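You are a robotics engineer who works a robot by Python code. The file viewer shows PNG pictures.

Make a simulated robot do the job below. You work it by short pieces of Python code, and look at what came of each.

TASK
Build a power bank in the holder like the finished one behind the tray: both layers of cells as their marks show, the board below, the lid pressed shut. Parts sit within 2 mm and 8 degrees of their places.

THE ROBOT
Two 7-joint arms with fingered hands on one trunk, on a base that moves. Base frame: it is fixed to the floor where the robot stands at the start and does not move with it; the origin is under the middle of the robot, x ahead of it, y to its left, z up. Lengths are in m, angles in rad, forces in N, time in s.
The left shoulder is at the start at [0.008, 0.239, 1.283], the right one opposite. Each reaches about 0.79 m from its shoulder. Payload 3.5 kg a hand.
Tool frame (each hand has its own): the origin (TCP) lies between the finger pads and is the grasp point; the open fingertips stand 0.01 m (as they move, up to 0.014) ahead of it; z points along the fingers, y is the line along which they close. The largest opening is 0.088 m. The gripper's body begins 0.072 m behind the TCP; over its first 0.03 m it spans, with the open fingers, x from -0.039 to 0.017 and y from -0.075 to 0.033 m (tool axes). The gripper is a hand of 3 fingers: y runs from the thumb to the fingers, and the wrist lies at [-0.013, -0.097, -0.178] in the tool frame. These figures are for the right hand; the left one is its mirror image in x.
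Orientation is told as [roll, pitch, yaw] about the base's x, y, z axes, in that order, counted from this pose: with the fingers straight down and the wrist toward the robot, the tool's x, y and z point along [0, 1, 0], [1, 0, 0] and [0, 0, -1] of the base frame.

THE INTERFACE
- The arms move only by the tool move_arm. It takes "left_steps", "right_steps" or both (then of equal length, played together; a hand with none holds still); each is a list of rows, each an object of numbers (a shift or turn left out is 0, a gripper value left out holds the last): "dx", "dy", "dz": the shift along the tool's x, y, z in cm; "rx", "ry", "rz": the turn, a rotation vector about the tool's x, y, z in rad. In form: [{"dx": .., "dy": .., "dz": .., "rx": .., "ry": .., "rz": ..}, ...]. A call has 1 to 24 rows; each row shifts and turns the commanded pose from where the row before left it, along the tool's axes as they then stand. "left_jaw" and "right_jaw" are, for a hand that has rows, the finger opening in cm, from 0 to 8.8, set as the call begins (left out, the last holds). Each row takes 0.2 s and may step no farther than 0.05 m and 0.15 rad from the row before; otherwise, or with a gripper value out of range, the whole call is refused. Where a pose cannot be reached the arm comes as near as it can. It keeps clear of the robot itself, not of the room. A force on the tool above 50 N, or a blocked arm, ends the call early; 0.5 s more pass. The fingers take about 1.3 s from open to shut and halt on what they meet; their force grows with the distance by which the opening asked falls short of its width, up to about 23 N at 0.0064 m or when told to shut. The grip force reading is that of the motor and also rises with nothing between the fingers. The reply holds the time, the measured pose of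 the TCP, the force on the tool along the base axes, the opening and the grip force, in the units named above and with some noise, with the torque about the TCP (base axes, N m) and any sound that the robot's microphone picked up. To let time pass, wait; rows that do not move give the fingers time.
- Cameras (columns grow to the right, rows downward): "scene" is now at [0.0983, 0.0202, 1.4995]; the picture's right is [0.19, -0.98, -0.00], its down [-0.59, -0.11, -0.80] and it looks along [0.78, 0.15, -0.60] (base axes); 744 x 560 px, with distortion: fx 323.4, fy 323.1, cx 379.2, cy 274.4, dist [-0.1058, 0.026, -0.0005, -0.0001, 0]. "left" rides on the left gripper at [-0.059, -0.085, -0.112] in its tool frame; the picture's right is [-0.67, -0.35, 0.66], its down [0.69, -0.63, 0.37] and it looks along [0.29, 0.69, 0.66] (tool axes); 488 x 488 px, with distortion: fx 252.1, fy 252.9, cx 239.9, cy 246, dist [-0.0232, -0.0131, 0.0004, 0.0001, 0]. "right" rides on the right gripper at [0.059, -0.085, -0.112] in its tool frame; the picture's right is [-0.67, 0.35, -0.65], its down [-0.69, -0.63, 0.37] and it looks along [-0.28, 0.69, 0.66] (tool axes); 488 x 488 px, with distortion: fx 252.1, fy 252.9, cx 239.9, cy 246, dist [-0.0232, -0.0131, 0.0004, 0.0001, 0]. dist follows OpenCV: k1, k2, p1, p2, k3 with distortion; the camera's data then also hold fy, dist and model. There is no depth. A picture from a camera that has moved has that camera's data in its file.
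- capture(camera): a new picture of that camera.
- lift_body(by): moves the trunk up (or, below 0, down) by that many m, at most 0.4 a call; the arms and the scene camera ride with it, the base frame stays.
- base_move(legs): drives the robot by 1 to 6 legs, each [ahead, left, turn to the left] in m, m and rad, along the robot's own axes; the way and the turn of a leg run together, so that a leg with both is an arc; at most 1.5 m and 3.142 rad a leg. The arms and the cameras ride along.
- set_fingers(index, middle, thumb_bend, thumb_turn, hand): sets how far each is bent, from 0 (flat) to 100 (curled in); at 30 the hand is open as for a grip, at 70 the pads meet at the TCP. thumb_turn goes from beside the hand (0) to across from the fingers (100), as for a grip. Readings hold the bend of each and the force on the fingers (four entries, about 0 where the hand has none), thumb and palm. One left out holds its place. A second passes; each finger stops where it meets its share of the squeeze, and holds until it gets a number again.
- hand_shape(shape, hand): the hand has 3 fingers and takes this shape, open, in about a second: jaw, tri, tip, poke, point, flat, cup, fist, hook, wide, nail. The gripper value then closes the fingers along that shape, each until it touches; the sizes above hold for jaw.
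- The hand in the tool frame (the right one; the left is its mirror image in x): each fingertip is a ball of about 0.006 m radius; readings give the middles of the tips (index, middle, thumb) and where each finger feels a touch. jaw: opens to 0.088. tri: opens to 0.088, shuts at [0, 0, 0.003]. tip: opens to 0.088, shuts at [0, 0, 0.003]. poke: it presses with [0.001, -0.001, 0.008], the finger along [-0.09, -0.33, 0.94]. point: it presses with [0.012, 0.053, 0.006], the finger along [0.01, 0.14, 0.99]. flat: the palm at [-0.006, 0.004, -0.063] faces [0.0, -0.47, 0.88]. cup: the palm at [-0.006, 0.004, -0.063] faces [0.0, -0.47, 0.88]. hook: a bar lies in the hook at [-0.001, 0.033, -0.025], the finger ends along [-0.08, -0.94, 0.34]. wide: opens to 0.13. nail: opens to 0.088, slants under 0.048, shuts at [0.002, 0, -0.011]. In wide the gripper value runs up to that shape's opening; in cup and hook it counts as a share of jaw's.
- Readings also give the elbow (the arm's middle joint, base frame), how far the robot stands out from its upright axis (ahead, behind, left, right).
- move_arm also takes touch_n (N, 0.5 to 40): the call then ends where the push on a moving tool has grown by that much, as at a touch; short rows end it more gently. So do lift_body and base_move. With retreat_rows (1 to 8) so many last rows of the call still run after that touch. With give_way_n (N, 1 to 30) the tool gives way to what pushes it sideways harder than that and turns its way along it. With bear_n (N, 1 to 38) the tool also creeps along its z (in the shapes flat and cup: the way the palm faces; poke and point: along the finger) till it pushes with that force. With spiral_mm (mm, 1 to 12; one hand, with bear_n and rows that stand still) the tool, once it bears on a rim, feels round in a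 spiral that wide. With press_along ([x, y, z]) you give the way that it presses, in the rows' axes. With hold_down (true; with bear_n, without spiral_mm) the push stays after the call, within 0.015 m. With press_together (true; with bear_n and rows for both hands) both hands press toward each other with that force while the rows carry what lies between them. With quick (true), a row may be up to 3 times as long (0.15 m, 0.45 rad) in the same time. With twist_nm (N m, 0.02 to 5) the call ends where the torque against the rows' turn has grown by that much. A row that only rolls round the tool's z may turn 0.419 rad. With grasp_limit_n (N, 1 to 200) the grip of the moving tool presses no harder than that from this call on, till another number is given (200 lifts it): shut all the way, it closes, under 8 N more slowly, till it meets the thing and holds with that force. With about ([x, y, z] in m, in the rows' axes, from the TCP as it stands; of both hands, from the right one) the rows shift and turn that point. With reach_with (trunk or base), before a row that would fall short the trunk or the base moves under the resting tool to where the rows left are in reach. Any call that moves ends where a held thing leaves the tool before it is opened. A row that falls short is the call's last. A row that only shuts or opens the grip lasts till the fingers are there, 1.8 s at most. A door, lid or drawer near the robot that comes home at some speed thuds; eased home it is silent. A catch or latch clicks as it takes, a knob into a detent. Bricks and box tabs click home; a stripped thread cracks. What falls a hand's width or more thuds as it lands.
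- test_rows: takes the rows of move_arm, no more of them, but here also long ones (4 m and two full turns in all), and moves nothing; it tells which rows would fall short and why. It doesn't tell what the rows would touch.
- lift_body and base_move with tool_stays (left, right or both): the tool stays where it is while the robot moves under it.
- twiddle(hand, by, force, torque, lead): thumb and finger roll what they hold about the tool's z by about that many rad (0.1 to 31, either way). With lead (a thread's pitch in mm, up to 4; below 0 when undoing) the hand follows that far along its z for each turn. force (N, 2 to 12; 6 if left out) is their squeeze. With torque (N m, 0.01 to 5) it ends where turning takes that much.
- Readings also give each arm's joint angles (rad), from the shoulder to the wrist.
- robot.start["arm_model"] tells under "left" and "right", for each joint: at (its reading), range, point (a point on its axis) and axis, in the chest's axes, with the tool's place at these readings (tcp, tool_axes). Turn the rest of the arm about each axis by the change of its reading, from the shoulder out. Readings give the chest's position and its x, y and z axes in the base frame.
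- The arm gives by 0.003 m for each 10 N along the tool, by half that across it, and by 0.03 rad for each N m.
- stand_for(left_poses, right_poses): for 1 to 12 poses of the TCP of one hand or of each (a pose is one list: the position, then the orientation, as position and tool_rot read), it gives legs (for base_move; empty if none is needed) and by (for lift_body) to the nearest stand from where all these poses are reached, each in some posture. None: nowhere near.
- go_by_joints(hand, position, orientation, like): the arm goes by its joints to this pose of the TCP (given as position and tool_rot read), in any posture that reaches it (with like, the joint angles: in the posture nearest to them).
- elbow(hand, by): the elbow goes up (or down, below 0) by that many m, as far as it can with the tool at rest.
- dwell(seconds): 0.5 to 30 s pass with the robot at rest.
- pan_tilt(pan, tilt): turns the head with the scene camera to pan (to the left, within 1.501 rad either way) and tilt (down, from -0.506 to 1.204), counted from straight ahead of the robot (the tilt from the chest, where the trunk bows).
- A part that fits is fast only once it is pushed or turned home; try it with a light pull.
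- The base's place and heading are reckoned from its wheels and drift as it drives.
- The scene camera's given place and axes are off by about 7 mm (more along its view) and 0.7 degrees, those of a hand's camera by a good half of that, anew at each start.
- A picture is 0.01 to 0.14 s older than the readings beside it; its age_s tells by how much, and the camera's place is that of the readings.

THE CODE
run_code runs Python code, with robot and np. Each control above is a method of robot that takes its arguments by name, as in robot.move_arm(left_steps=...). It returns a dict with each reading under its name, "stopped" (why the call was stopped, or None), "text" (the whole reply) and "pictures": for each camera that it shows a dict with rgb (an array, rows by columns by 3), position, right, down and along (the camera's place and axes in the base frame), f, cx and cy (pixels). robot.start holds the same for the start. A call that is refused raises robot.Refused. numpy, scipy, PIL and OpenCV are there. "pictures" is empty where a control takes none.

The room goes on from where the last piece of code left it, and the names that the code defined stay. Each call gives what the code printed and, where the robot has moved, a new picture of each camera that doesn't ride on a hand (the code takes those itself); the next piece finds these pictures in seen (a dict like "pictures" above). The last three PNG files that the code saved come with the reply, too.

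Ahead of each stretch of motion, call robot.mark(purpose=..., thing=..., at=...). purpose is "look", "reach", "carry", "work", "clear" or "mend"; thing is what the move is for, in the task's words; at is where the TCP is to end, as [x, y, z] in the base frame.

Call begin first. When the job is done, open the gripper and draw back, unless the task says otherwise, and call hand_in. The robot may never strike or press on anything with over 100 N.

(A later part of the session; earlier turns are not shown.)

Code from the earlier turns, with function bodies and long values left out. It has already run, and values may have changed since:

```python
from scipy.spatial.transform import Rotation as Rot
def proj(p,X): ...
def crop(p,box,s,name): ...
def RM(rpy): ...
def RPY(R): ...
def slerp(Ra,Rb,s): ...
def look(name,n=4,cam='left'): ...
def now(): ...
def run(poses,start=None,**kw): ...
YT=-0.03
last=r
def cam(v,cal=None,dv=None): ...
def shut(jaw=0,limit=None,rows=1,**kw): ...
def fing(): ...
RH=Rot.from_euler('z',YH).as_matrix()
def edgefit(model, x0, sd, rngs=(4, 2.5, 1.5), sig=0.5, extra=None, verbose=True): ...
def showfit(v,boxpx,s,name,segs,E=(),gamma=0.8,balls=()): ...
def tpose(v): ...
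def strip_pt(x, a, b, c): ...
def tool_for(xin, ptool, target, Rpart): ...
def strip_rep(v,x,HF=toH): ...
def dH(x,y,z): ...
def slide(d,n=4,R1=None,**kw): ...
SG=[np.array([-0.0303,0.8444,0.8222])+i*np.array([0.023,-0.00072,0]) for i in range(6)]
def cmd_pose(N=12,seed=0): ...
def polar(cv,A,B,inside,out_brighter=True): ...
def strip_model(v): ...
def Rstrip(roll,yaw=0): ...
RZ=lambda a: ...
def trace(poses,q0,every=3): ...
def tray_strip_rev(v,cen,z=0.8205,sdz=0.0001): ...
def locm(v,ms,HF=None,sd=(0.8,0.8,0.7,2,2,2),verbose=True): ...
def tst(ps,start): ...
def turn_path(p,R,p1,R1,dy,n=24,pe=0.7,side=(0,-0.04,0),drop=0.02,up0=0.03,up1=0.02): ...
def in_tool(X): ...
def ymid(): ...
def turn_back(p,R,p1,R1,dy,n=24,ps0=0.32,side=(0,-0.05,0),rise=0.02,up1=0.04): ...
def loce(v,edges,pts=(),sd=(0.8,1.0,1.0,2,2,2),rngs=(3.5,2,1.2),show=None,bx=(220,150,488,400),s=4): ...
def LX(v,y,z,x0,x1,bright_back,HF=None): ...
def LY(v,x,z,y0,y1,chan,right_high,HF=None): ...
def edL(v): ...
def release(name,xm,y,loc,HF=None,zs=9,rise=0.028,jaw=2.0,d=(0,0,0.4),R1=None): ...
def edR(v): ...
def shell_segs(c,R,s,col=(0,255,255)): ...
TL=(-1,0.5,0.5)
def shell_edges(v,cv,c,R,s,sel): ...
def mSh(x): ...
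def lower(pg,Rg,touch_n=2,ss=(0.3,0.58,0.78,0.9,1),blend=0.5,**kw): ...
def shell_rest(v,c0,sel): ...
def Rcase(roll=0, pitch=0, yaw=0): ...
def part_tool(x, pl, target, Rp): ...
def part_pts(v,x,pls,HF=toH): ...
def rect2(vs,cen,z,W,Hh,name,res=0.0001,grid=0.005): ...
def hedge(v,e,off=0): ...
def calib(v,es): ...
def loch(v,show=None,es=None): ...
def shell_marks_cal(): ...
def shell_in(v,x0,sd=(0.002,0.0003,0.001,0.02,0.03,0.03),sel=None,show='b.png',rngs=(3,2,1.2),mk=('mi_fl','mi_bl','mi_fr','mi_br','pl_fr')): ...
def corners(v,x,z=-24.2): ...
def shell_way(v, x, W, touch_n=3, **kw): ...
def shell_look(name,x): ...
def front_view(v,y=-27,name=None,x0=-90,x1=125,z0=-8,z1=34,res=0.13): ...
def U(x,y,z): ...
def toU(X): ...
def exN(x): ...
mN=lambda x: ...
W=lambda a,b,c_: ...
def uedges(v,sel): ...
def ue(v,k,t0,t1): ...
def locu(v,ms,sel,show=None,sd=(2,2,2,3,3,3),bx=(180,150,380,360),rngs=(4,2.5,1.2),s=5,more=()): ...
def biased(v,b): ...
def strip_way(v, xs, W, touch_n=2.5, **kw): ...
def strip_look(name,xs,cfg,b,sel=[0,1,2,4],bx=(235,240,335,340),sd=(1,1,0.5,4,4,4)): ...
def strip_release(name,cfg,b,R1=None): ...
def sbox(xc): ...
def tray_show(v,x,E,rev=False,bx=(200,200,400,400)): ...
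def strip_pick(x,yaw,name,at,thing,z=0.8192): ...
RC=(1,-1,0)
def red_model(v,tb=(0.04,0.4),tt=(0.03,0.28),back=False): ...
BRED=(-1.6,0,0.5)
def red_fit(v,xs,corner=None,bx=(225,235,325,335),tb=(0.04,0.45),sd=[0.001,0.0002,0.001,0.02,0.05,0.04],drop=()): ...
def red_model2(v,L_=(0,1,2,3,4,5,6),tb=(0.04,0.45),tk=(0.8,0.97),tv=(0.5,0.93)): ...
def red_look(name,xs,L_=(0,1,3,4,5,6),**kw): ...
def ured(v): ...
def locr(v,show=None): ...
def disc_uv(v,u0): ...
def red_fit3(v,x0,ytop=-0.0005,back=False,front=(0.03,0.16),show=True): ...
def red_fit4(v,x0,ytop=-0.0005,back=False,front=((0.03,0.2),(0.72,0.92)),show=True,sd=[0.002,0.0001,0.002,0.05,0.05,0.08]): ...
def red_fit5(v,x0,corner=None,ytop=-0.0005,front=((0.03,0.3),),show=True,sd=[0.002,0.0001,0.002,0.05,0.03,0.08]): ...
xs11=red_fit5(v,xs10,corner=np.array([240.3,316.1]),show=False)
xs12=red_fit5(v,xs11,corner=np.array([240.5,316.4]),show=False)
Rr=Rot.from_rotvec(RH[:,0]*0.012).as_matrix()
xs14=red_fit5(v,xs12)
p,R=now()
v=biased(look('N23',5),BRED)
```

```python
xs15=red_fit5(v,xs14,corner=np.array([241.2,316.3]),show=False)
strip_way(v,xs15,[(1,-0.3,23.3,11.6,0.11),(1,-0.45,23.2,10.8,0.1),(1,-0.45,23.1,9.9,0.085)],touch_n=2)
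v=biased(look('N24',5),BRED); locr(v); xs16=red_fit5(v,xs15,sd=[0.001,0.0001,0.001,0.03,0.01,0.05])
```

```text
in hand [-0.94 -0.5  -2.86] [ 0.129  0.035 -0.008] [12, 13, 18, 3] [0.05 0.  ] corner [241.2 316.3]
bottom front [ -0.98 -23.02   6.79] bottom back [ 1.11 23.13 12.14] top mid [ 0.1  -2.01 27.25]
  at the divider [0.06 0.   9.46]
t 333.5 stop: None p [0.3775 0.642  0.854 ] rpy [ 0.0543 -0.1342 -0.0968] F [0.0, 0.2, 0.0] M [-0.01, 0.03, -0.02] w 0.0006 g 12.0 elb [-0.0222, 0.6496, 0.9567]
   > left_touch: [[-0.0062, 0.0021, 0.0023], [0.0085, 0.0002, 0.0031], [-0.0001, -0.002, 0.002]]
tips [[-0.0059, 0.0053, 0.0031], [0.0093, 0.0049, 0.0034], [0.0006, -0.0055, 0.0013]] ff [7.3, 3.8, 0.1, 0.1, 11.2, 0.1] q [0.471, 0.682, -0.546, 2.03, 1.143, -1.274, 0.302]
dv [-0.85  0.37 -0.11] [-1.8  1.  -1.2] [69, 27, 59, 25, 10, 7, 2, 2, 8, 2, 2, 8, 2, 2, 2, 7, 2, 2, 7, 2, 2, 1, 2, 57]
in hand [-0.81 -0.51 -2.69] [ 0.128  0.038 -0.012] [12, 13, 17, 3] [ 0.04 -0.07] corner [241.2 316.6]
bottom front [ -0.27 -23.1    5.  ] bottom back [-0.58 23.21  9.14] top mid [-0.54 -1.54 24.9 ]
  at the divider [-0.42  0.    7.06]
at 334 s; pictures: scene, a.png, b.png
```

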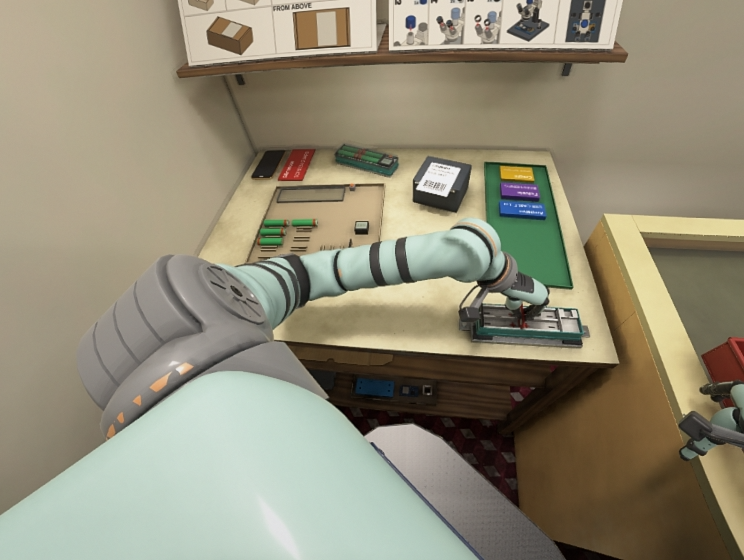

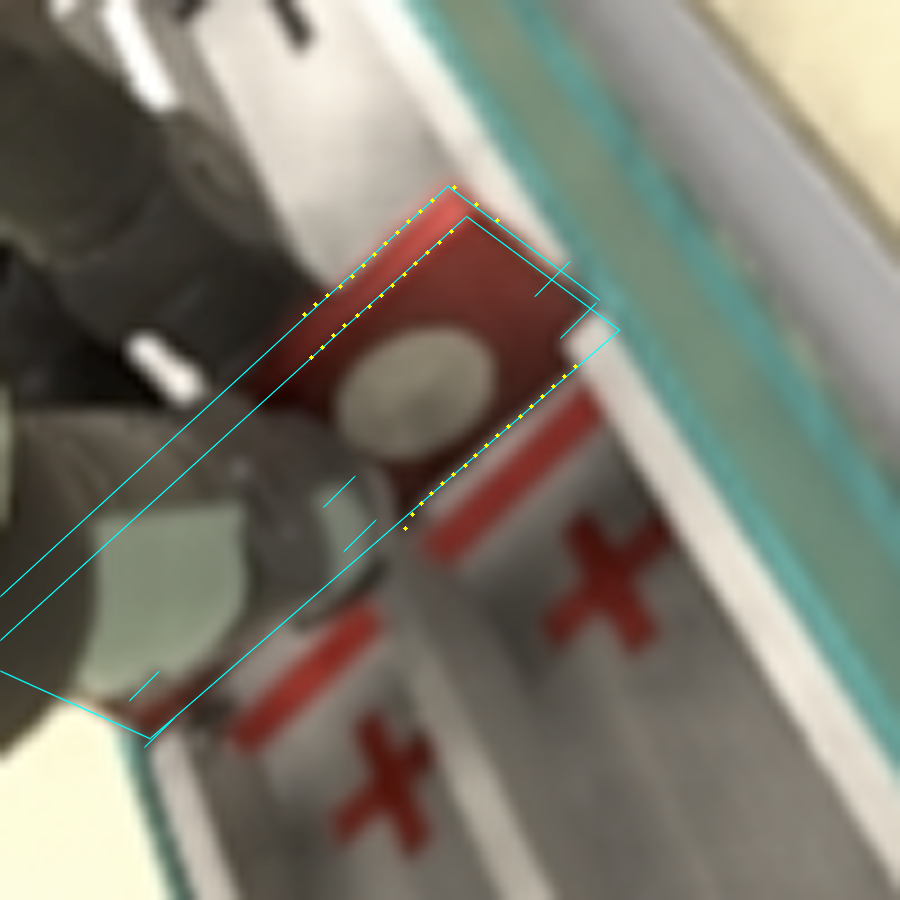

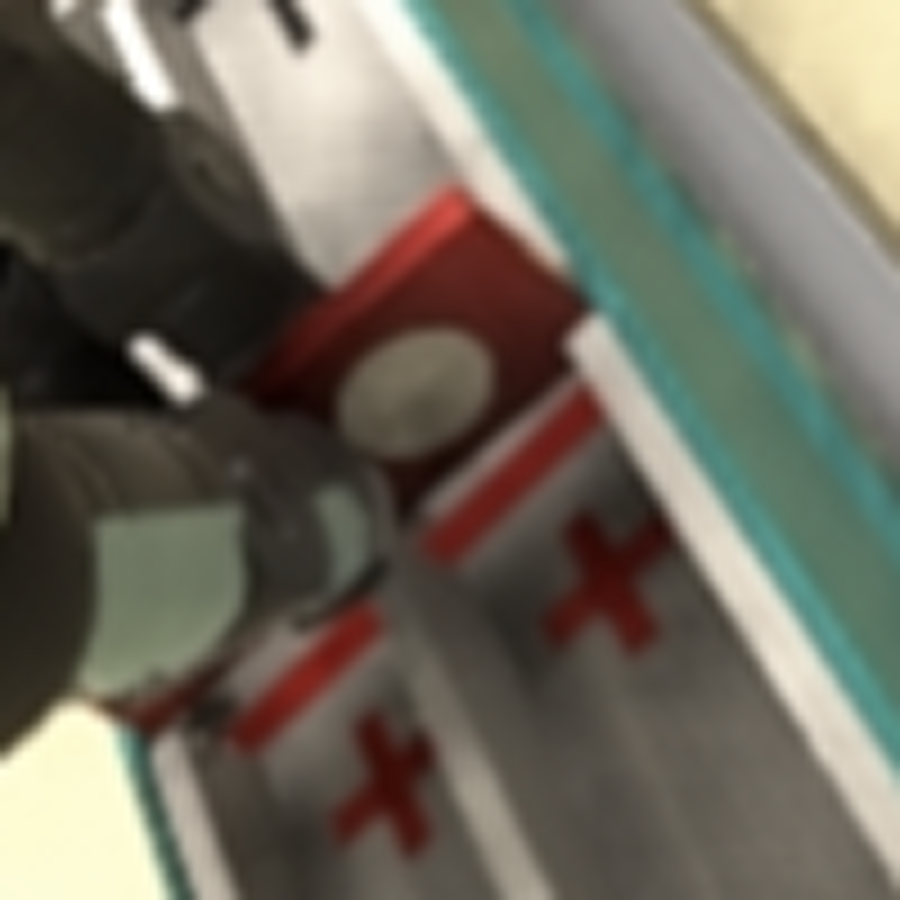

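```python
strip_way(v,xs16,[(1,-0.55,23.1,8.0,0.07),(1,-0.5,23.1,6.6,0.045),(1,-0.45,23.2,5.0,0.02),(1,-0.4,23.3,3.4,0.0),(1,-0.4,23.3,2.2,0.0)],touch_n=2.5)
v=biased(look('N25',5),BRED); locr(v); print(toU(tpose(v)[0])); crop(v,(225,235,325,335),9,'b.png')
```

```text
t 335.3 stop: stopped in row 5 (left hand): the force on the tool changed by as much as was asked; the commanded pose now lies on the row's line, as far along as the tool got p [0.3777 0.644  0.8511] rpy [-0.0351 -0.1281 -0.0851] F [-0.2, 0.1, -1.1] M [0.01, 0.02, 0.01] w 0.0007 g 11.6 elb [-0.0218, 0.6519, 0.9587]
   > left_touch: [[-0.0057, 0.0022, 0.0031], [0.0089, 0.0006, 0.0032], [-0.0015, -0.002, 0.0017]]
   > stopped in row 5 (left hand): the force on the tool changed by as much as was asked; the commanded pose now lies on the row's line, as far along as the tool got
tips [[-0.0059, 0.0053, 0.0031], [0.0093, 0.0049, 0.0034], [-0.0012, -0.0063, 0.0021]] ff [7.6, 4.0, 0.1, 0.0, 11.4, 0.1] q [0.489, 0.693, -0.539, 1.976, 1.251, -1.257, 0.281]
dv [-0.53  0.37  0.12] [-0.9  2.4 -1.4] [69, 27, 61, 27, 11, 7, 2, 2, 8, 2, 2, 8, 2, 2, 2, 8, 2, 2, 8, 2, 2, 1, 2, 60]
[ 0.7782  1.3666 19.6824]
at 335 s; pictures: scene, b.png
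```

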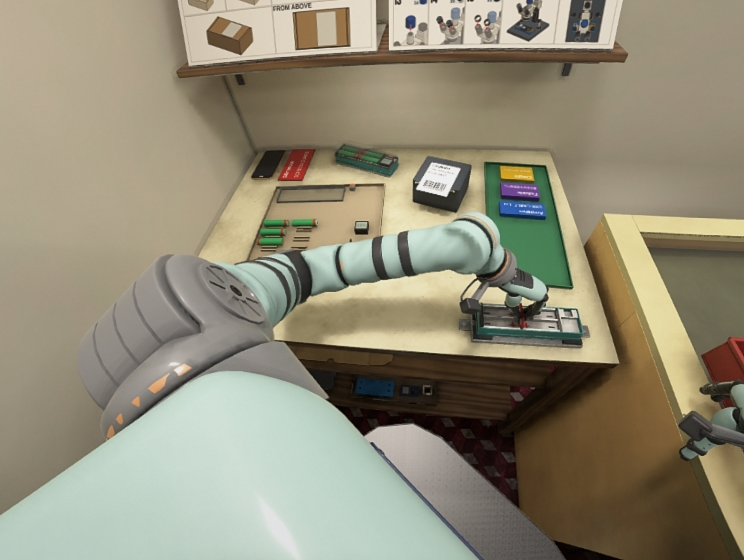

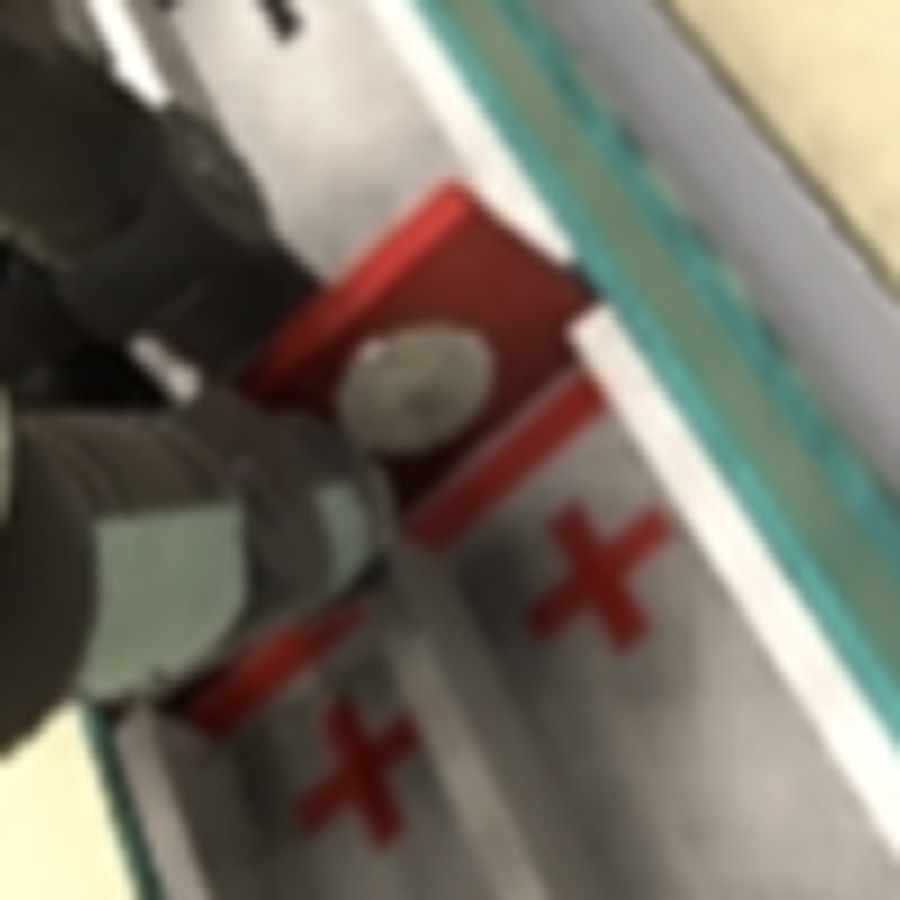

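```python
p,R=now(); R1=RM([0,0,-0.09])
robot.mark(purpose='clear',thing='red contact strip',at=(p+[0,0,0.026]).round(4).tolist())
run([(p,R)]*3+[(p+[0,0,0.026*s],slerp(R,R1,s*s)) for s in(0.12,0.45,0.8,1)],(p,R),left_jaw=0.9)
v=biased(look('N26',5),BRED); locr(v)
showfit(v,np.array((235,240,355,360)),8,'a.png',sbox(0)); crop(v,(235,240,355,360),8,'b.png')
```

```text
t 337.7 stop: None p [0.3768 0.6433 0.8773] rpy [-0.004  -0.0031 -0.0932] F [1.1, -0.5, -0.3] M [-0.02, 0.03, 0.02] w 0.0086 g 0.0 elb [0.0015, 0.681, 0.9884]
dv [0.15 1.05 0.62] [-0.5  0.9 -2.2] [66, 29, 56, 24, 5, 2, 2, 2, 7, 2, 2, 7, 2, 2, 2, 7, 2, 2, 7, 2, 2, 2, 2, 49]
at 338 s; pictures: scene, a.png, b.png
```

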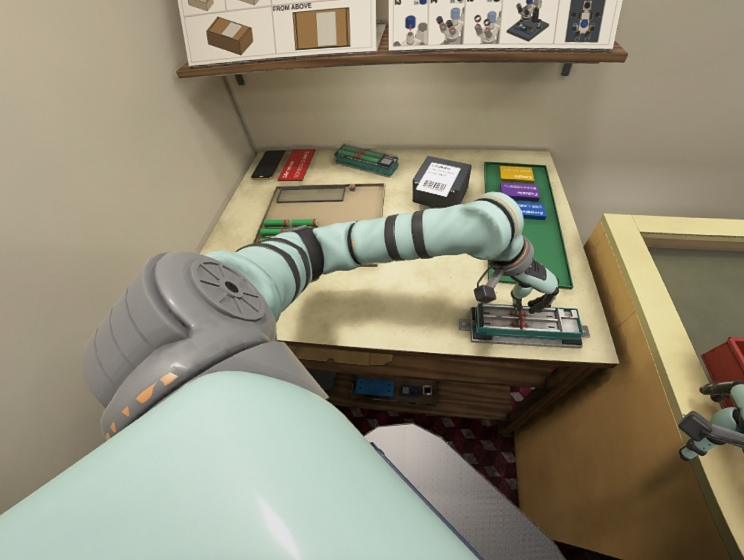

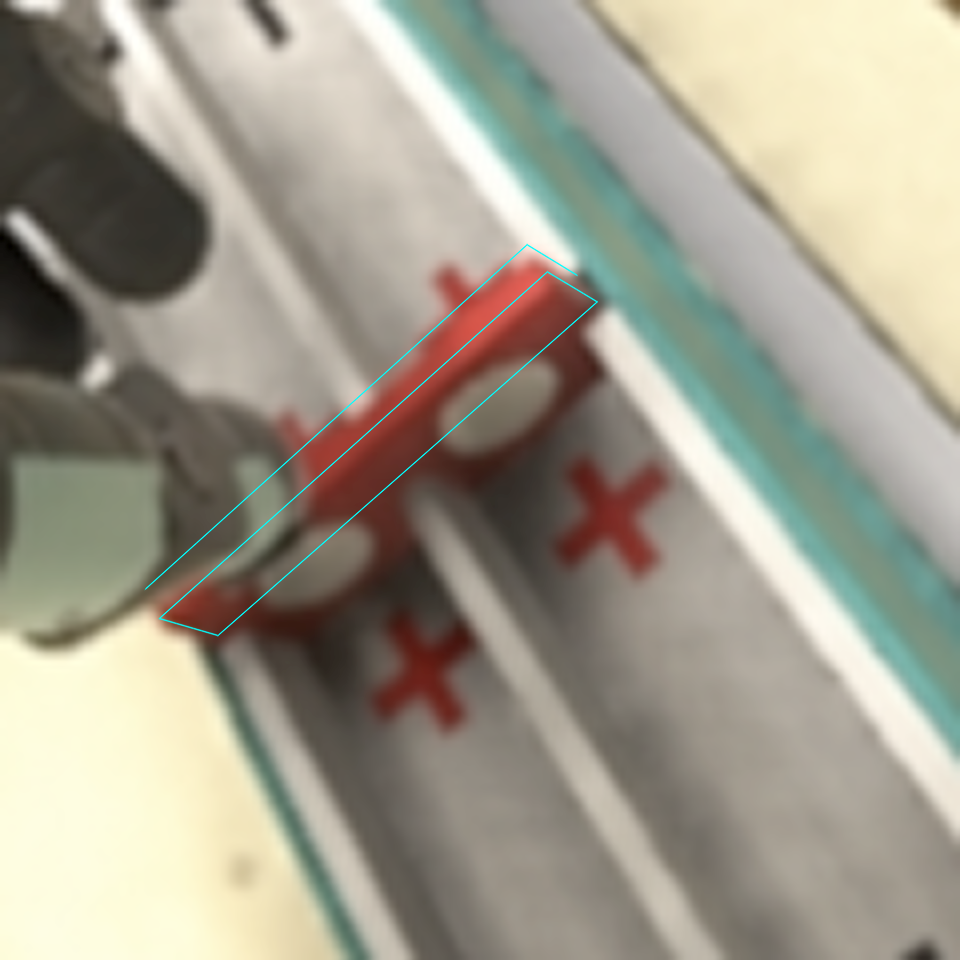

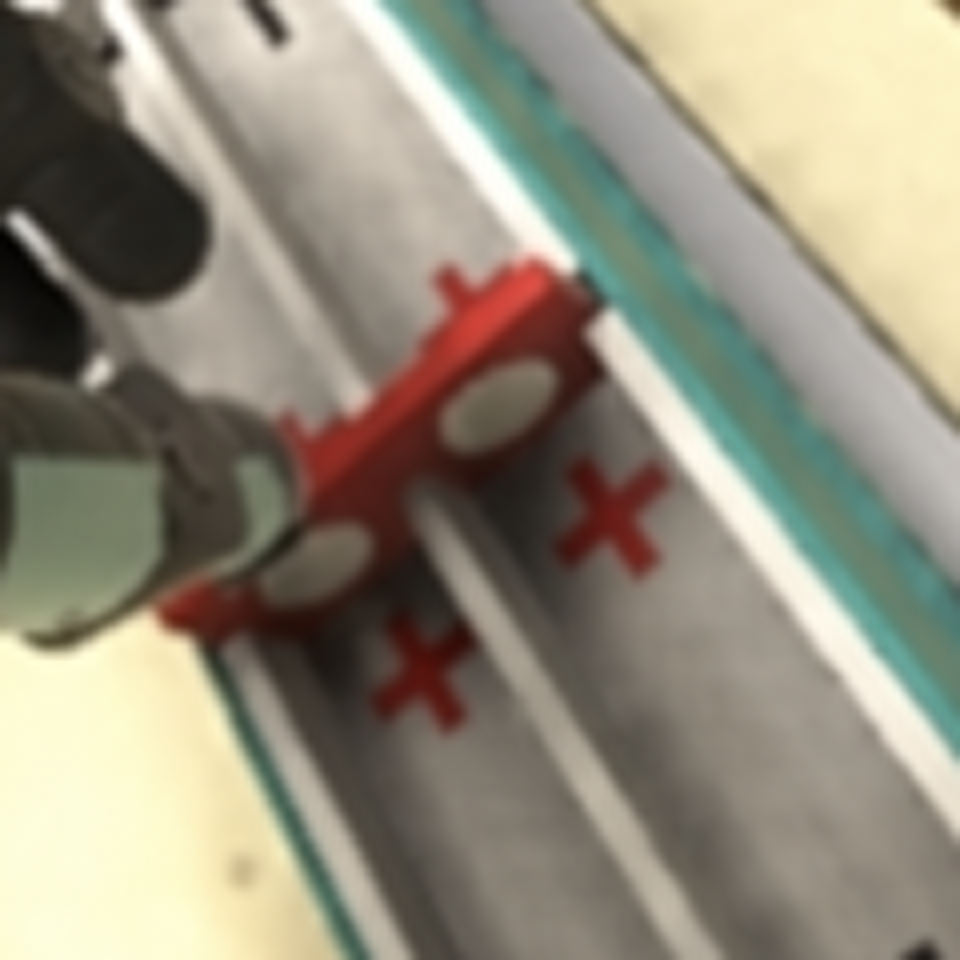

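```python
p,R,_=cmd_pose(); p1=np.array([SG[3][0]-0.0011,SG[3][1]+0.0008,0.834]); R1=RM([0,0,np.pi+YT])
dy=(YT-np.pi)-RPY(R)[2]; print(dy)
ps=turn_path(p,R,p1,R1,dy); print(tst(ps,(p,R))); q=trace(ps,np.array(last['left_joint angles']),every=2); print(np.array([q_[0] for q_ in ps]).round(3)[::2])
```

```text
-3.07641474057151
(np.float64(0.14), np.float64(2.78), 'every row is in reach')
0 [ 0.63  0.74 -0.6   2.01  1.37 -1.46  0.44] 0.0 0.0 elb [0.   0.68 0.99] wr [0.28 0.66 1.06]
2 [ 0.57  0.86 -0.51  2.03  1.64 -1.45  0.09] 0.0 0.0 elb [-0.04  0.69  1.01] wr [0.24 0.7  1.07]
4 [ 0.5   0.96 -0.42  1.96  1.97 -1.55 -0.31] 0.0 0.0 elb [-0.07  0.69  1.02] wr [0.21 0.74 1.07]
6 [ 0.48  1.04 -0.38  1.85  2.24 -1.74 -0.63] 0.0 0.0 elb [-0.09  0.69  1.04] wr [0.18 0.79 1.06]
8 [ 0.48  1.11 -0.39  1.73  2.46 -1.98 -0.89] 0.0 0.0 elb [-0.1   0.7   1.06] wr [0.16 0.82 1.06]
10 [ 0.51  1.17 -0.45  1.6   2.62 -2.23 -1.11] 0.0 0.0 elb [-0.1   0.7   1.07] wr [0.14 0.86 1.05]
12 [ 0.55  1.21 -0.52  1.49  2.71 -2.47 -1.32] 0.0 0.0 elb [-0.1   0.71  1.09] wr [0.12 0.88 1.05]
14 [ 0.58  1.22 -0.56  1.37  2.72 -2.69 -1.54] 0.0 0.0 elb [-0.1   0.71  1.09] wr [0.1  0.9  1.04]
16 [ 0.6   1.19 -0.58  1.34  2.64 -2.81 -1.73] 0.0 0.0 elb [-0.09  0.71  1.08] wr [0.11 0.9  1.03]
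18 [ 0.57  1.18 -0.6   1.44  2.49 -2.81 -1.93] 0.0 0.0 elb [-0.09  0.71  1.08] wr [0.13 0.88 1.02]
20 [ 0.51  1.17 -0.56  1.55  2.31 -2.81 -2.15] 0.0 0.0 elb [-0.1   0.7   1.07] wr [0.13 0.85 1.02]
22 [ 0.43  1.14 -0.47  1.65  2.13 -2.81 -2.37] 0.0 0.0 elb [-0.11  0.69  1.05] wr [0.13 0.83 1.01]
23 [ 0.41  1.13 -0.46  1.66  2.1  -2.81 -2.4 ] 0.0 0.0 elb [-0.11  0.69  1.05] wr [0.13 0.83 1.01]
[[0.374 0.637 0.883]
 [0.328 0.649 0.89 ]
 [0.278 0.673 0.889]
 [0.229 0.699 0.887]
 [0.182 0.728 0.883]
 [0.135 0.758 0.877]
 [0.09  0.79  0.87 ]
 [0.049 0.825 0.861]
 [0.038 0.843 0.85 ]
 [0.038 0.843 0.845]
 [0.038 0.843 0.839]
 [0.038 0.843 0.835]]
at 338 s; pictures: scene
```

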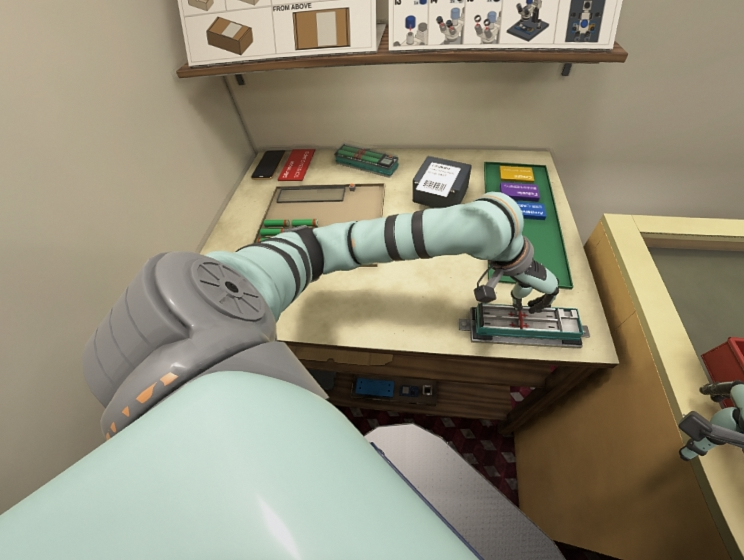

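```python
robot.mark(purpose='reach',thing='black contact strip',at=[round(float(p1[0]),4),round(float(p1[1]),4),0.8195])
run(ps,(p,R),left_jaw=1.0)
v=look('O1',4); x,E=tray_strip_rev(v,p1[:2]); tray_show(v,x,E,rev=True); print(x[:3]-SG[3])
```

```text
t 342.8 stop: None p [0.0346 0.8427 0.833 ] rpy [-0.0023  0.0003  3.1128] F [0.3, 0.7, 0.1] M [0.01, -0.02, -0.02] w 0.0118 g 0.1 elb [-0.1156, 0.7069, 1.0981]
fit [ 0.0393  0.8425  0.8205 -0.0299] sd [0.0001 0.0001 0.0001 0.0041] rms 0.53 [22, 8, 5, 7]
[ 0.0006  0.0002 -0.0017]
at 343 s; pictures: scene, a.png
```

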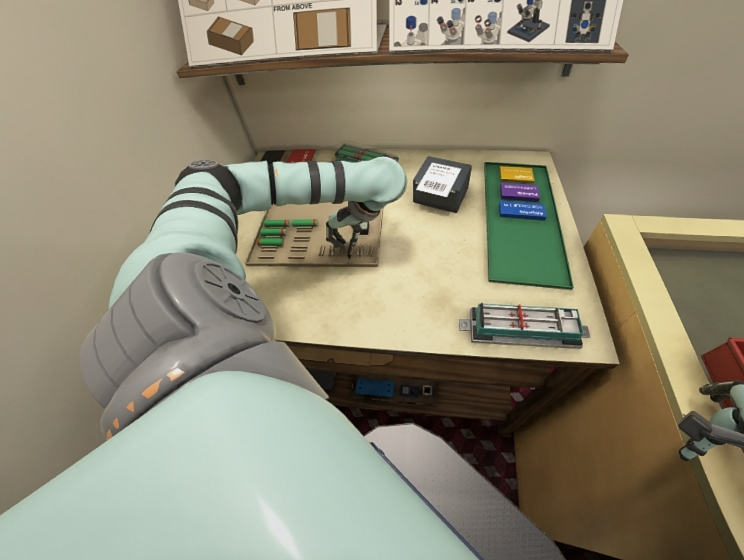

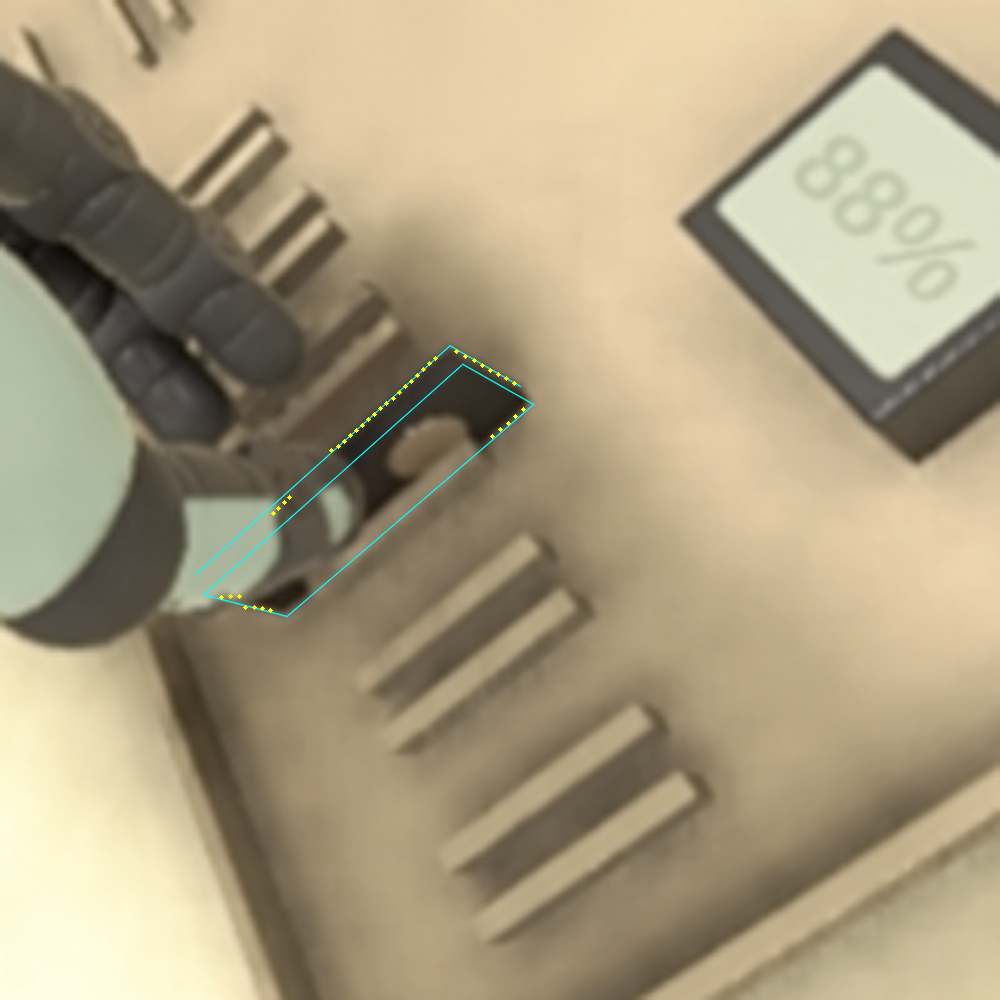

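```python
def strip_pick(x,yaw,name,at,thing,z=0.8192,limit=10):
    Rg=RM([0,0,yaw]); pg=np.array([x[0],x[1],z])-Rg@np.array([0.001,-0.0004,0])
    lower(pg,Rg,ss=(0.25,0.6,0.87,1)); print(in_tool(x[:3]))
    shut(0,limit=limit); fing()
    robot.mark(purpose='carry',thing=thing,at=np.round(at,4).tolist())
    slide([0,0,0.016],n=3); fing()
    v=look(name,4); xs,E=edgefit(strip_model(v),[0.001,(ymid()-0.0003)/2,-0.001,0,0,0],[0.002,0.0001,0.002,0.05,0.03,0.05],rngs=(4,2.5,1.5))
    showfit(v,np.array((220,240,310,330)),10,'a.png',[(e[2],e[3]) for e in strip_model(v)(xs)],E); return xs
x[0]=0.039
xs=strip_pick(x,np.pi+YT,'O2',U(70.6,0,19),'black contact strip',z=0.8195)
```

```text
t 344.7 stop: None p [0.0375 0.8425 0.8191] rpy [-0.0015 -0.0001  3.1159] F [0.5, 0.0, -0.7] M [0.0, 0.0, 0.0] w 0.0118 g 0.0 elb [-0.1101, 0.7044, 1.0867]
tips [[-0.0045, 0.0097, 0.0033], [0.0093, 0.0107, 0.0033], [-0.0004, -0.0113, 0.0026]] ff [0.0, 0.1, 0.0, 0.1, 0.0, 0.0] q [0.553, 1.251, -0.752, 1.66, 1.958, -2.431, -2.592]
[-0.01 -1.52 -1.39]
t 346.1 stop: None p [0.0377 0.8425 0.819 ] rpy [-0.0014  0.0001  3.1158] F [-0.5, 0.0, 1.1] M [-0.01, -0.03, -0.02] w 0.0028 g 10.1 elb [-0.1105, 0.7053, 1.087]
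   > left_mean force: [0.08, -0.14, 0.1]
   > left_touch: [[-0.004, 0.0003, 0.0036], [0.009, 0.0023, 0.003], [0.0004, -0.0011, 0.0023]]
tips [[-0.0039, 0.0045, 0.003], [0.0094, 0.0063, 0.0029], [-0.0006, -0.0062, 0.002]] ff [5.4, 2.6, 0.1, 0.1, 8.0, 0.0] q [0.553, 1.251, -0.752, 1.66, 1.958, -2.431, -2.592]
t 347.0 stop: None p [0.0377 0.8427 0.8362] rpy [-0.0025  0.0001  3.1155] F [0.2, 0.3, 0.1] M [-0.02, -0.02, -0.05] w 0.0019 g 10.4 elb [-0.1132, 0.7091, 1.1011]
   > left_touch: [[-0.0039, 0.0014, 0.0027], [0.0093, 0.0014, 0.0029], [-0.0001, -0.0028, 0.0019]]
tips [[-0.0056, 0.0047, 0.0035], [0.0094, 0.0063, 0.0029], [-0.0006, -0.0062, 0.002]] ff [5.4, 2.8, 0.1, 0.0, 8.2, 0.1] q [0.581, 1.293, -0.766, 1.695, 2.018, -2.452, -2.562]
fit [ 0.0012 -0.0005  0.0001  0.056  -0.0214  0.0332] sd [0.0002 0.0001 0.0003 0.0099 0.0155 0.0111] rms 0.32 [10, 9, 21, 3, 1]
at 347 s; pictures: scene, a.png
```

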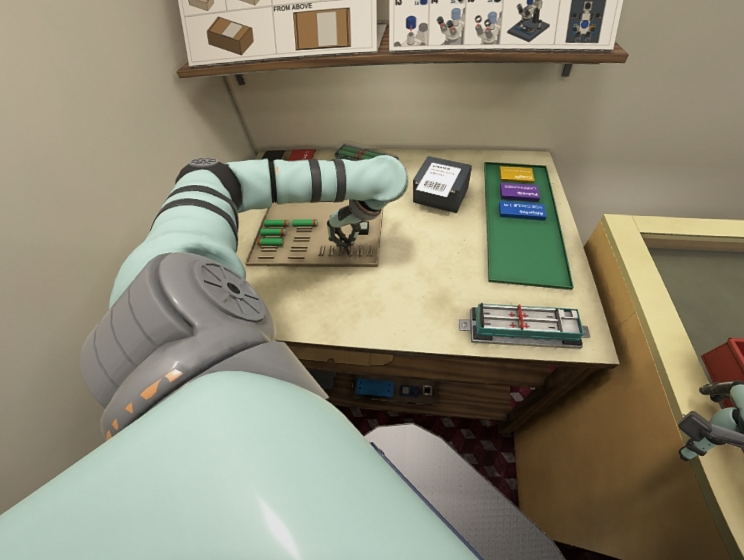

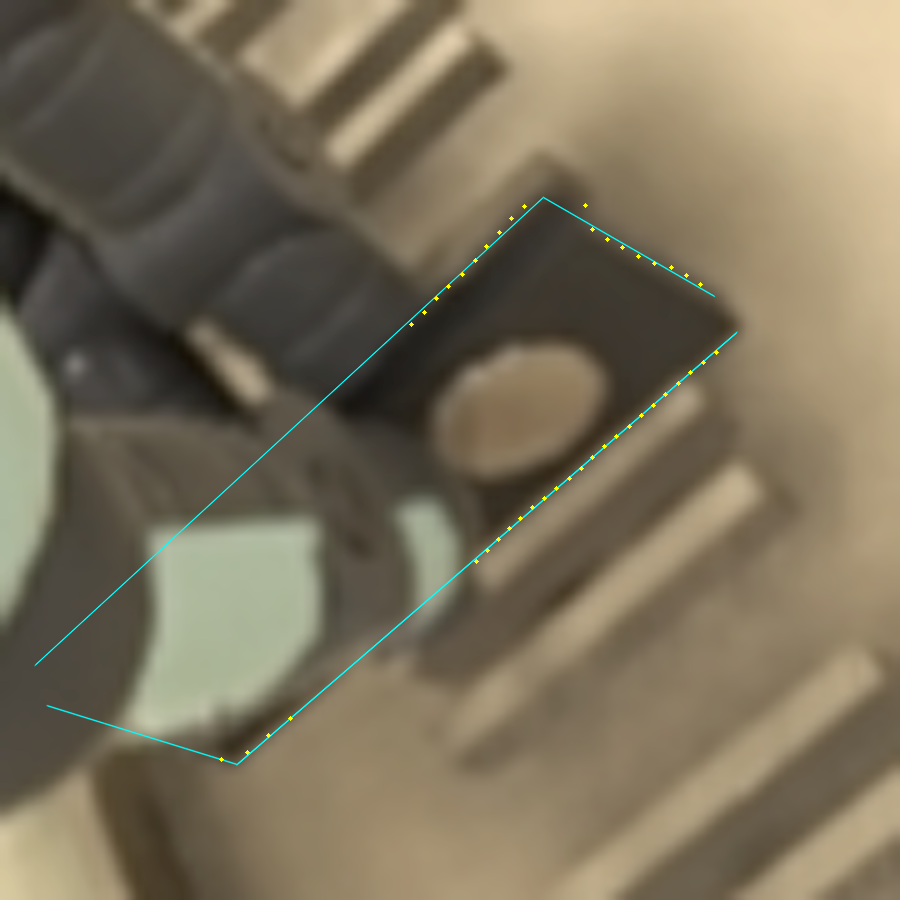

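```python
BRT=(-0.8,0.5,0.3)
pt,Rt=tool_for(xs,strip_pt(xs,-1,0,1),U(69.8-BRT[0],-22.3-BRT[1],12.2-BRT[2]),Rstrip(0.08)); print(pt,RPY(Rt))
p,R,_=cmd_pose(); dy=(RPY(Rt)[2]-RPY(R)[2])%(2*np.pi); print(dy)
ps=turn_back(p,R,pt,Rt,dy,up1=0.075,side=(0,0,0)); print(tst(ps,(p,R))); q=trace(ps,np.array(last['left_joint angles']),every=3)
for q_,Q in ps[10:]: print(toU(q_).round(0),[toU(q_+Q@strip_pt(xs,s,0,1)).round(0) for s in(-1,1)])
```

```text
[0.4454 0.6351 0.8637] [ 0.1006 -0.0587 -0.0539]
3.118156240316234
(np.float64(0.142), np.float64(3.31), 'every row is in reach')
0 [ 0.59  1.29 -0.77  1.67  2.04 -2.46 -2.55] 0.0 0.0 elb [-0.11  0.71  1.1 ] wr [0.14 0.83 1.02]
3 [ 0.75  1.31 -0.91  1.5   2.34 -2.47 -2.27] 0.0 0.0 elb [-0.09  0.72  1.12] wr [0.13 0.87 1.03]
6 [ 0.81  1.31 -0.99  1.32  2.56 -2.41 -2.06] 0.0 0.0 elb [-0.08  0.73  1.13] wr [0.11 0.91 1.03]
9 [ 0.86  1.33 -1.02  1.3   2.74 -2.26 -1.78] 0.0 0.0 elb [-0.08  0.73  1.14] wr [0.11 0.92 1.05]
12 [ 0.88  1.31 -0.98  1.47  2.72 -1.89 -1.45] 0.0 0.0 elb [-0.08  0.73  1.14] wr [0.16 0.88 1.06]
15 [ 0.88  1.27 -0.94  1.68  2.49 -1.4  -1.11] 0.0 0.0 elb [-0.07  0.73  1.13] wr [0.2  0.83 1.07]
18 [ 0.96  1.16 -1.02  1.85  1.98 -0.97 -0.51] 0.0 0.0 elb [-0.03  0.74  1.12] wr [0.25 0.75 1.07]
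21 [ 1.    0.87 -1.05  1.89  1.25 -1.02  0.45] 0.0 0.0 elb [0.04 0.73 1.07] wr [0.32 0.66 1.06]
23 [ 0.96  0.76 -1.05  1.85  1.06 -1.11  0.69] 0.0 0.0 elb [0.06 0.71 1.05] wr [0.34 0.64 1.04]
[-283.  144.   45.] [array([-304.,  148.,   26.]), array([-258.,  142.,   27.])]
[-252.  132.   50.] [array([-274.,  132.,   31.]), array([-228.,  133.,   33.])]
[-222.  119.   54.] [array([-243.,  117.,   36.]), array([-198.,  124.,   37.])]
[-192.  107.   58.] [array([-212.,  101.,   39.]), array([-168.,  115.,   41.])]
[-161.   94.   62.] [array([-181.,   86.,   43.]), array([-139.,  105.,   45.])]
[-131.   81.   64.] [array([-149.,   70.,   45.]), array([-110.,   96.,   47.])]
[-100.   69.   66.] [array([-117.,   55.,   47.]), array([-82.,  86.,  49.])]
[-70.  56.  67.] [array([-84.,  41.,  48.]), array([-54.,  76.,  51.])]
[-39.  43.  67.] [array([-51.,  26.,  48.]), array([-26.,  65.,  51.])]
[-9. 31. 66.] [array([-18.,  12.,  47.]), array([ 1., 54., 50.])]
[22. 18. 63.] [array([15., -2., 43.]), array([28., 43., 46.])]
[51.  6. 54.] [array([ 48., -14.,  35.]), array([54., 31., 38.])]
[69. -2. 40.] [array([ 68., -22.,  20.]), array([70., 24., 24.])]
[71. -2. 32.] [array([ 71., -23.,  12.]), array([71., 24., 16.])]
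at 347 s; pictures: scene
```

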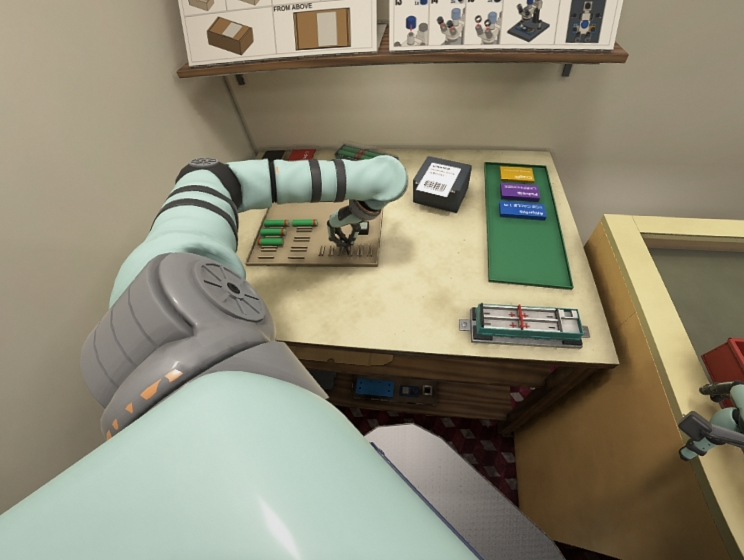

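```python
run(ps,(p,R)); fing()
v=biased(look('O3',5),BRT)
showfit(v,np.array((200,200,440,488)),4,'a.png',[ue(v,k,0,1)[:2] for k in('front','back','right','fb')]+[(e[2],e[3]) for e in strip_model(v)(xs)]); crop(v,(225,235,325,335),9,'b.png')
```

```text
t 352.3 stop: None p [0.4443 0.6368 0.8625] rpy [ 0.0955 -0.0559 -0.0502] F [-0.1, 0.6, -0.2] M [-0.01, -0.01, 0.02] w 0.0016 g 9.8 elb [0.0642, 0.722, 1.0638]
   > left_touch: [[-0.0047, 0.0019, 0.003], [0.0087, 0.0012, 0.0016], [-0.0004, -0.0018, 0.002]]
tips [[-0.0056, 0.0047, 0.0035], [0.0095, 0.0049, 0.0035], [-0.0014, -0.006, 0.0018]] ff [5.3, 2.8, 0.1, 0.1, 8.2, 0.0] q [1.035, 0.796, -1.14, 1.864, 1.051, -1.056, 0.754]
at 352 s; pictures: scene, a.png, b.png
```

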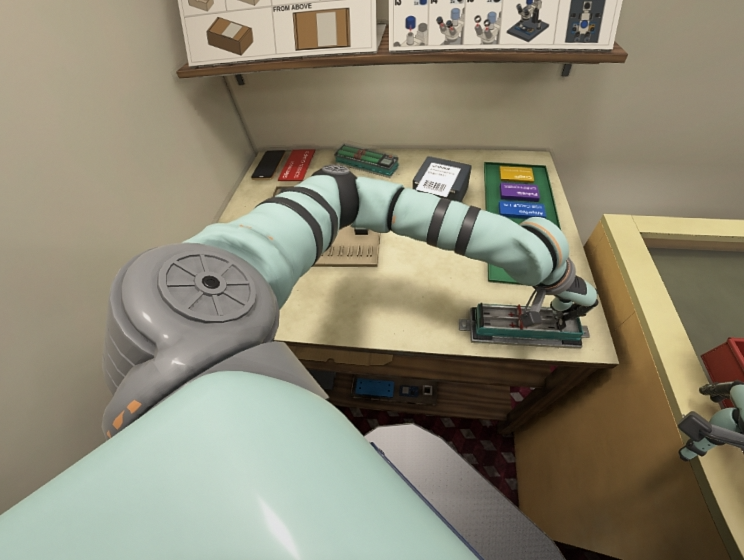

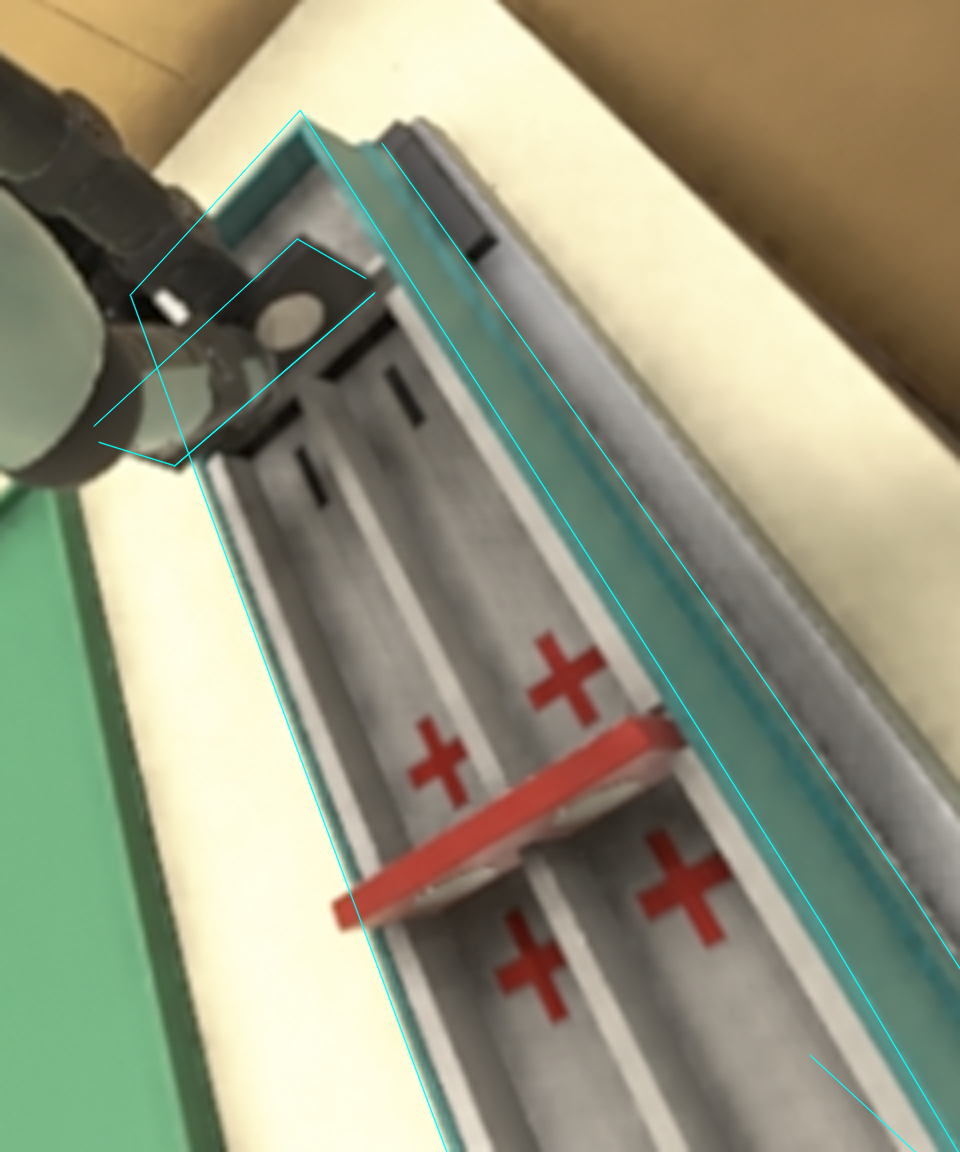

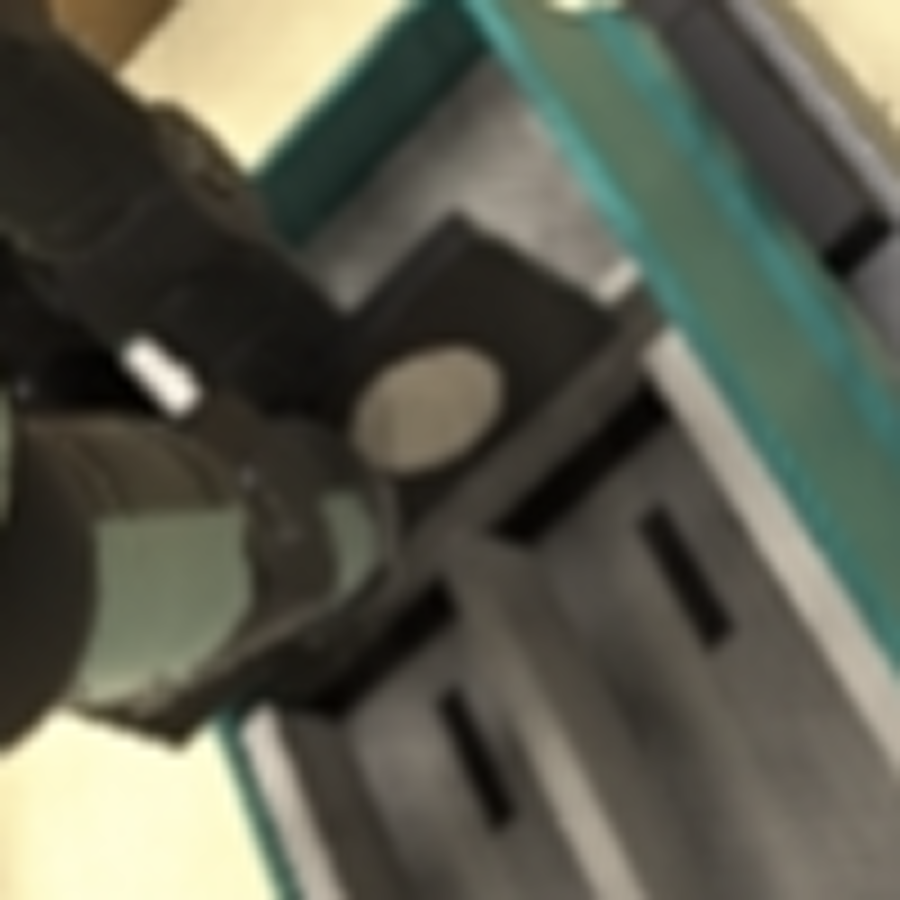

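```python
def uright(v):
    cv=cam(v); out=[]
    def add(a,b,ins,bright_out,ch=None,t=(0,1)):
        A,B=U(*a),U(*b); e=(A,B,*t,polar(cv,A,B,U(*ins),bright_out)); out.append(e+((ch,) if ch else ()))
    for x0,x1 in((-30,-6),(8,64)): add((x0,-24.05,9.2),(x1,-24.05,9.2),((x0+x1)/2,-25,9.2),False,TL)
    for x0,x1 in((-30,-8),(12,62)): add((x0,26.15,9.2),(x1,26.15,9.2),(20,0,9.2),False,TL)
    add((109.95,-23,9.2),(109.95,-3,9.2),(90,0,9.2),False,TL)
    for yc in(-11.13,11.13):
        for s in(-1,1):
            for xc in(-12.2,12.2):
                add((xc+s*1.05,yc+2.5,0),(xc+s*1.05,yc+4.6,0),(xc,yc+3.5,0),False,RC)
                add((xc+s*5.3,yc-0.6,0),(xc+s*5.3,yc+0.6,0),(xc,yc,0),False,RC)
            add((54.5,yc+s*1.05,0),(62.5,yc+s*1.05,0),(58,yc,0),True)
            add((58.5+s*5.3,yc-0.6,0),(58.5+s*5.3,yc+0.6,0),(58.5,yc,0),True)
    add((68.35,-23.6,8.9),(68.35,-21.4,8.9),(65,-22.5,8.9),False); add((68.35,21.4,8.9),(68.35,23.6,8.9),(65,22.5,8.9),False)
    return out
def locrt(v,show=None):
    v['dv']=np.zeros(6); locm(v,['mi_fr','mi_br','pl_fr'],U,sd=(2,2,2,1,1,1),verbose=False); d0=v['dv'].copy(); d0[3:]=0; v['tp']=v['tp']+d0[:3]
    loce(v,uright(v),sd=(1.5,1.5,1.5,4,4,4),rngs=(2.5,1.5,1.2),show=show,bx=(230,220,420,488),s=5); print('total bias',((tpose(v)[0]-v['tp0'])@RH*1000).round(2))
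def black_fit(v,x0,ytop=0.0,back=True,show=True,sd=[0.002,0.0001,0.002,0.05,0.05,0.08],tb=(0.06,0.42),tf=(0.1,0.7)):
    cv=cam(v);p,R=tpose(v); x0=np.array(x0,float); x0[1]=ytop
    def m(x):
        W=lambda a,b,c:p+R@strip_pt(x,a,b,c); ce=W(0,0,0.5)
        L=[(W(-1,1,0),W(1,1,0),0.03,0.2),(W(-1,1,0),W(-1,1,1),*tf),(W(-1,-1,1),W(1,-1,1),*tb)]+([(W(-1,-1,1),W(1,-1,1),0.94,0.985),(W(1,-1,0),W(1,-1,1),0.62,0.93)] if back else [])
        return [(v,cv,A,B,t0,t1,polar(cv,A,B,ce)) for A,B,t0,t1 in L]
    D=lambda x:proj(cv,p+R@strip_pt(x,-11.13/23.25,-1,0.5))[0]
    u,a=disc_uv(v,D(x0)); u=u-[0.04,0.18]
    x,E=edgefit(m,x0,sd,rngs=(2.5,1.5,1.0),extra=lambda x:(D(x)-u)/0.15,verbose=False)
    print('in hand',(x[:3]*1000).round(2),x[3:].round(3),[len(e) for e in E],(D(x)-u).round(2)); strip_rep(v,x,toU)
    if show:
        sl=[(U(68.35,b,8.9),U(68.35,b*1.17,8.9)) for b in(-20.6,20.6)]+[(U(a,-24,9.2),U(a,-20,9.2)) for a in(72.75,74.8)]+[(U(68.35,-1.7,8.9),U(68.35,1.7,8.9))]
        showfit(v,np.array((225,235,325,335)),9,'a.png',[(e[2],e[3]) for e in m(x)]+sl,E,gamma=0.6); crop(v,(225,235,325,335),9,'b.png')
    return x
locrt(v,'c.png'); xs2=black_fit(v,xs)
```

```text
dv [ 0.7   1.22 -2.35] [-1.  -0.2 -0.9] [50, 69, 28, 55, 16, 2, 2, 2, 2, 7, 2, 2, 2, 2, 2, 7, 2, 2, 2, 2, 2, 7, 2, 2, 2, 2, 2, 7, 2, 2, 2]
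total bias [0.22 0.67 0.72]
in hand [ 0.7  -0.01  1.68] [ 0.065  0.015 -0.042] [8, 7, 16, 2, 3] [-0.02 -0.05]
bottom front [ 71.75 -20.27   9.33] bottom back [68.05 25.81 14.34] top mid [70.14  0.85 29.63]
at 352 s; pictures: c.png, a.png, b.png
```

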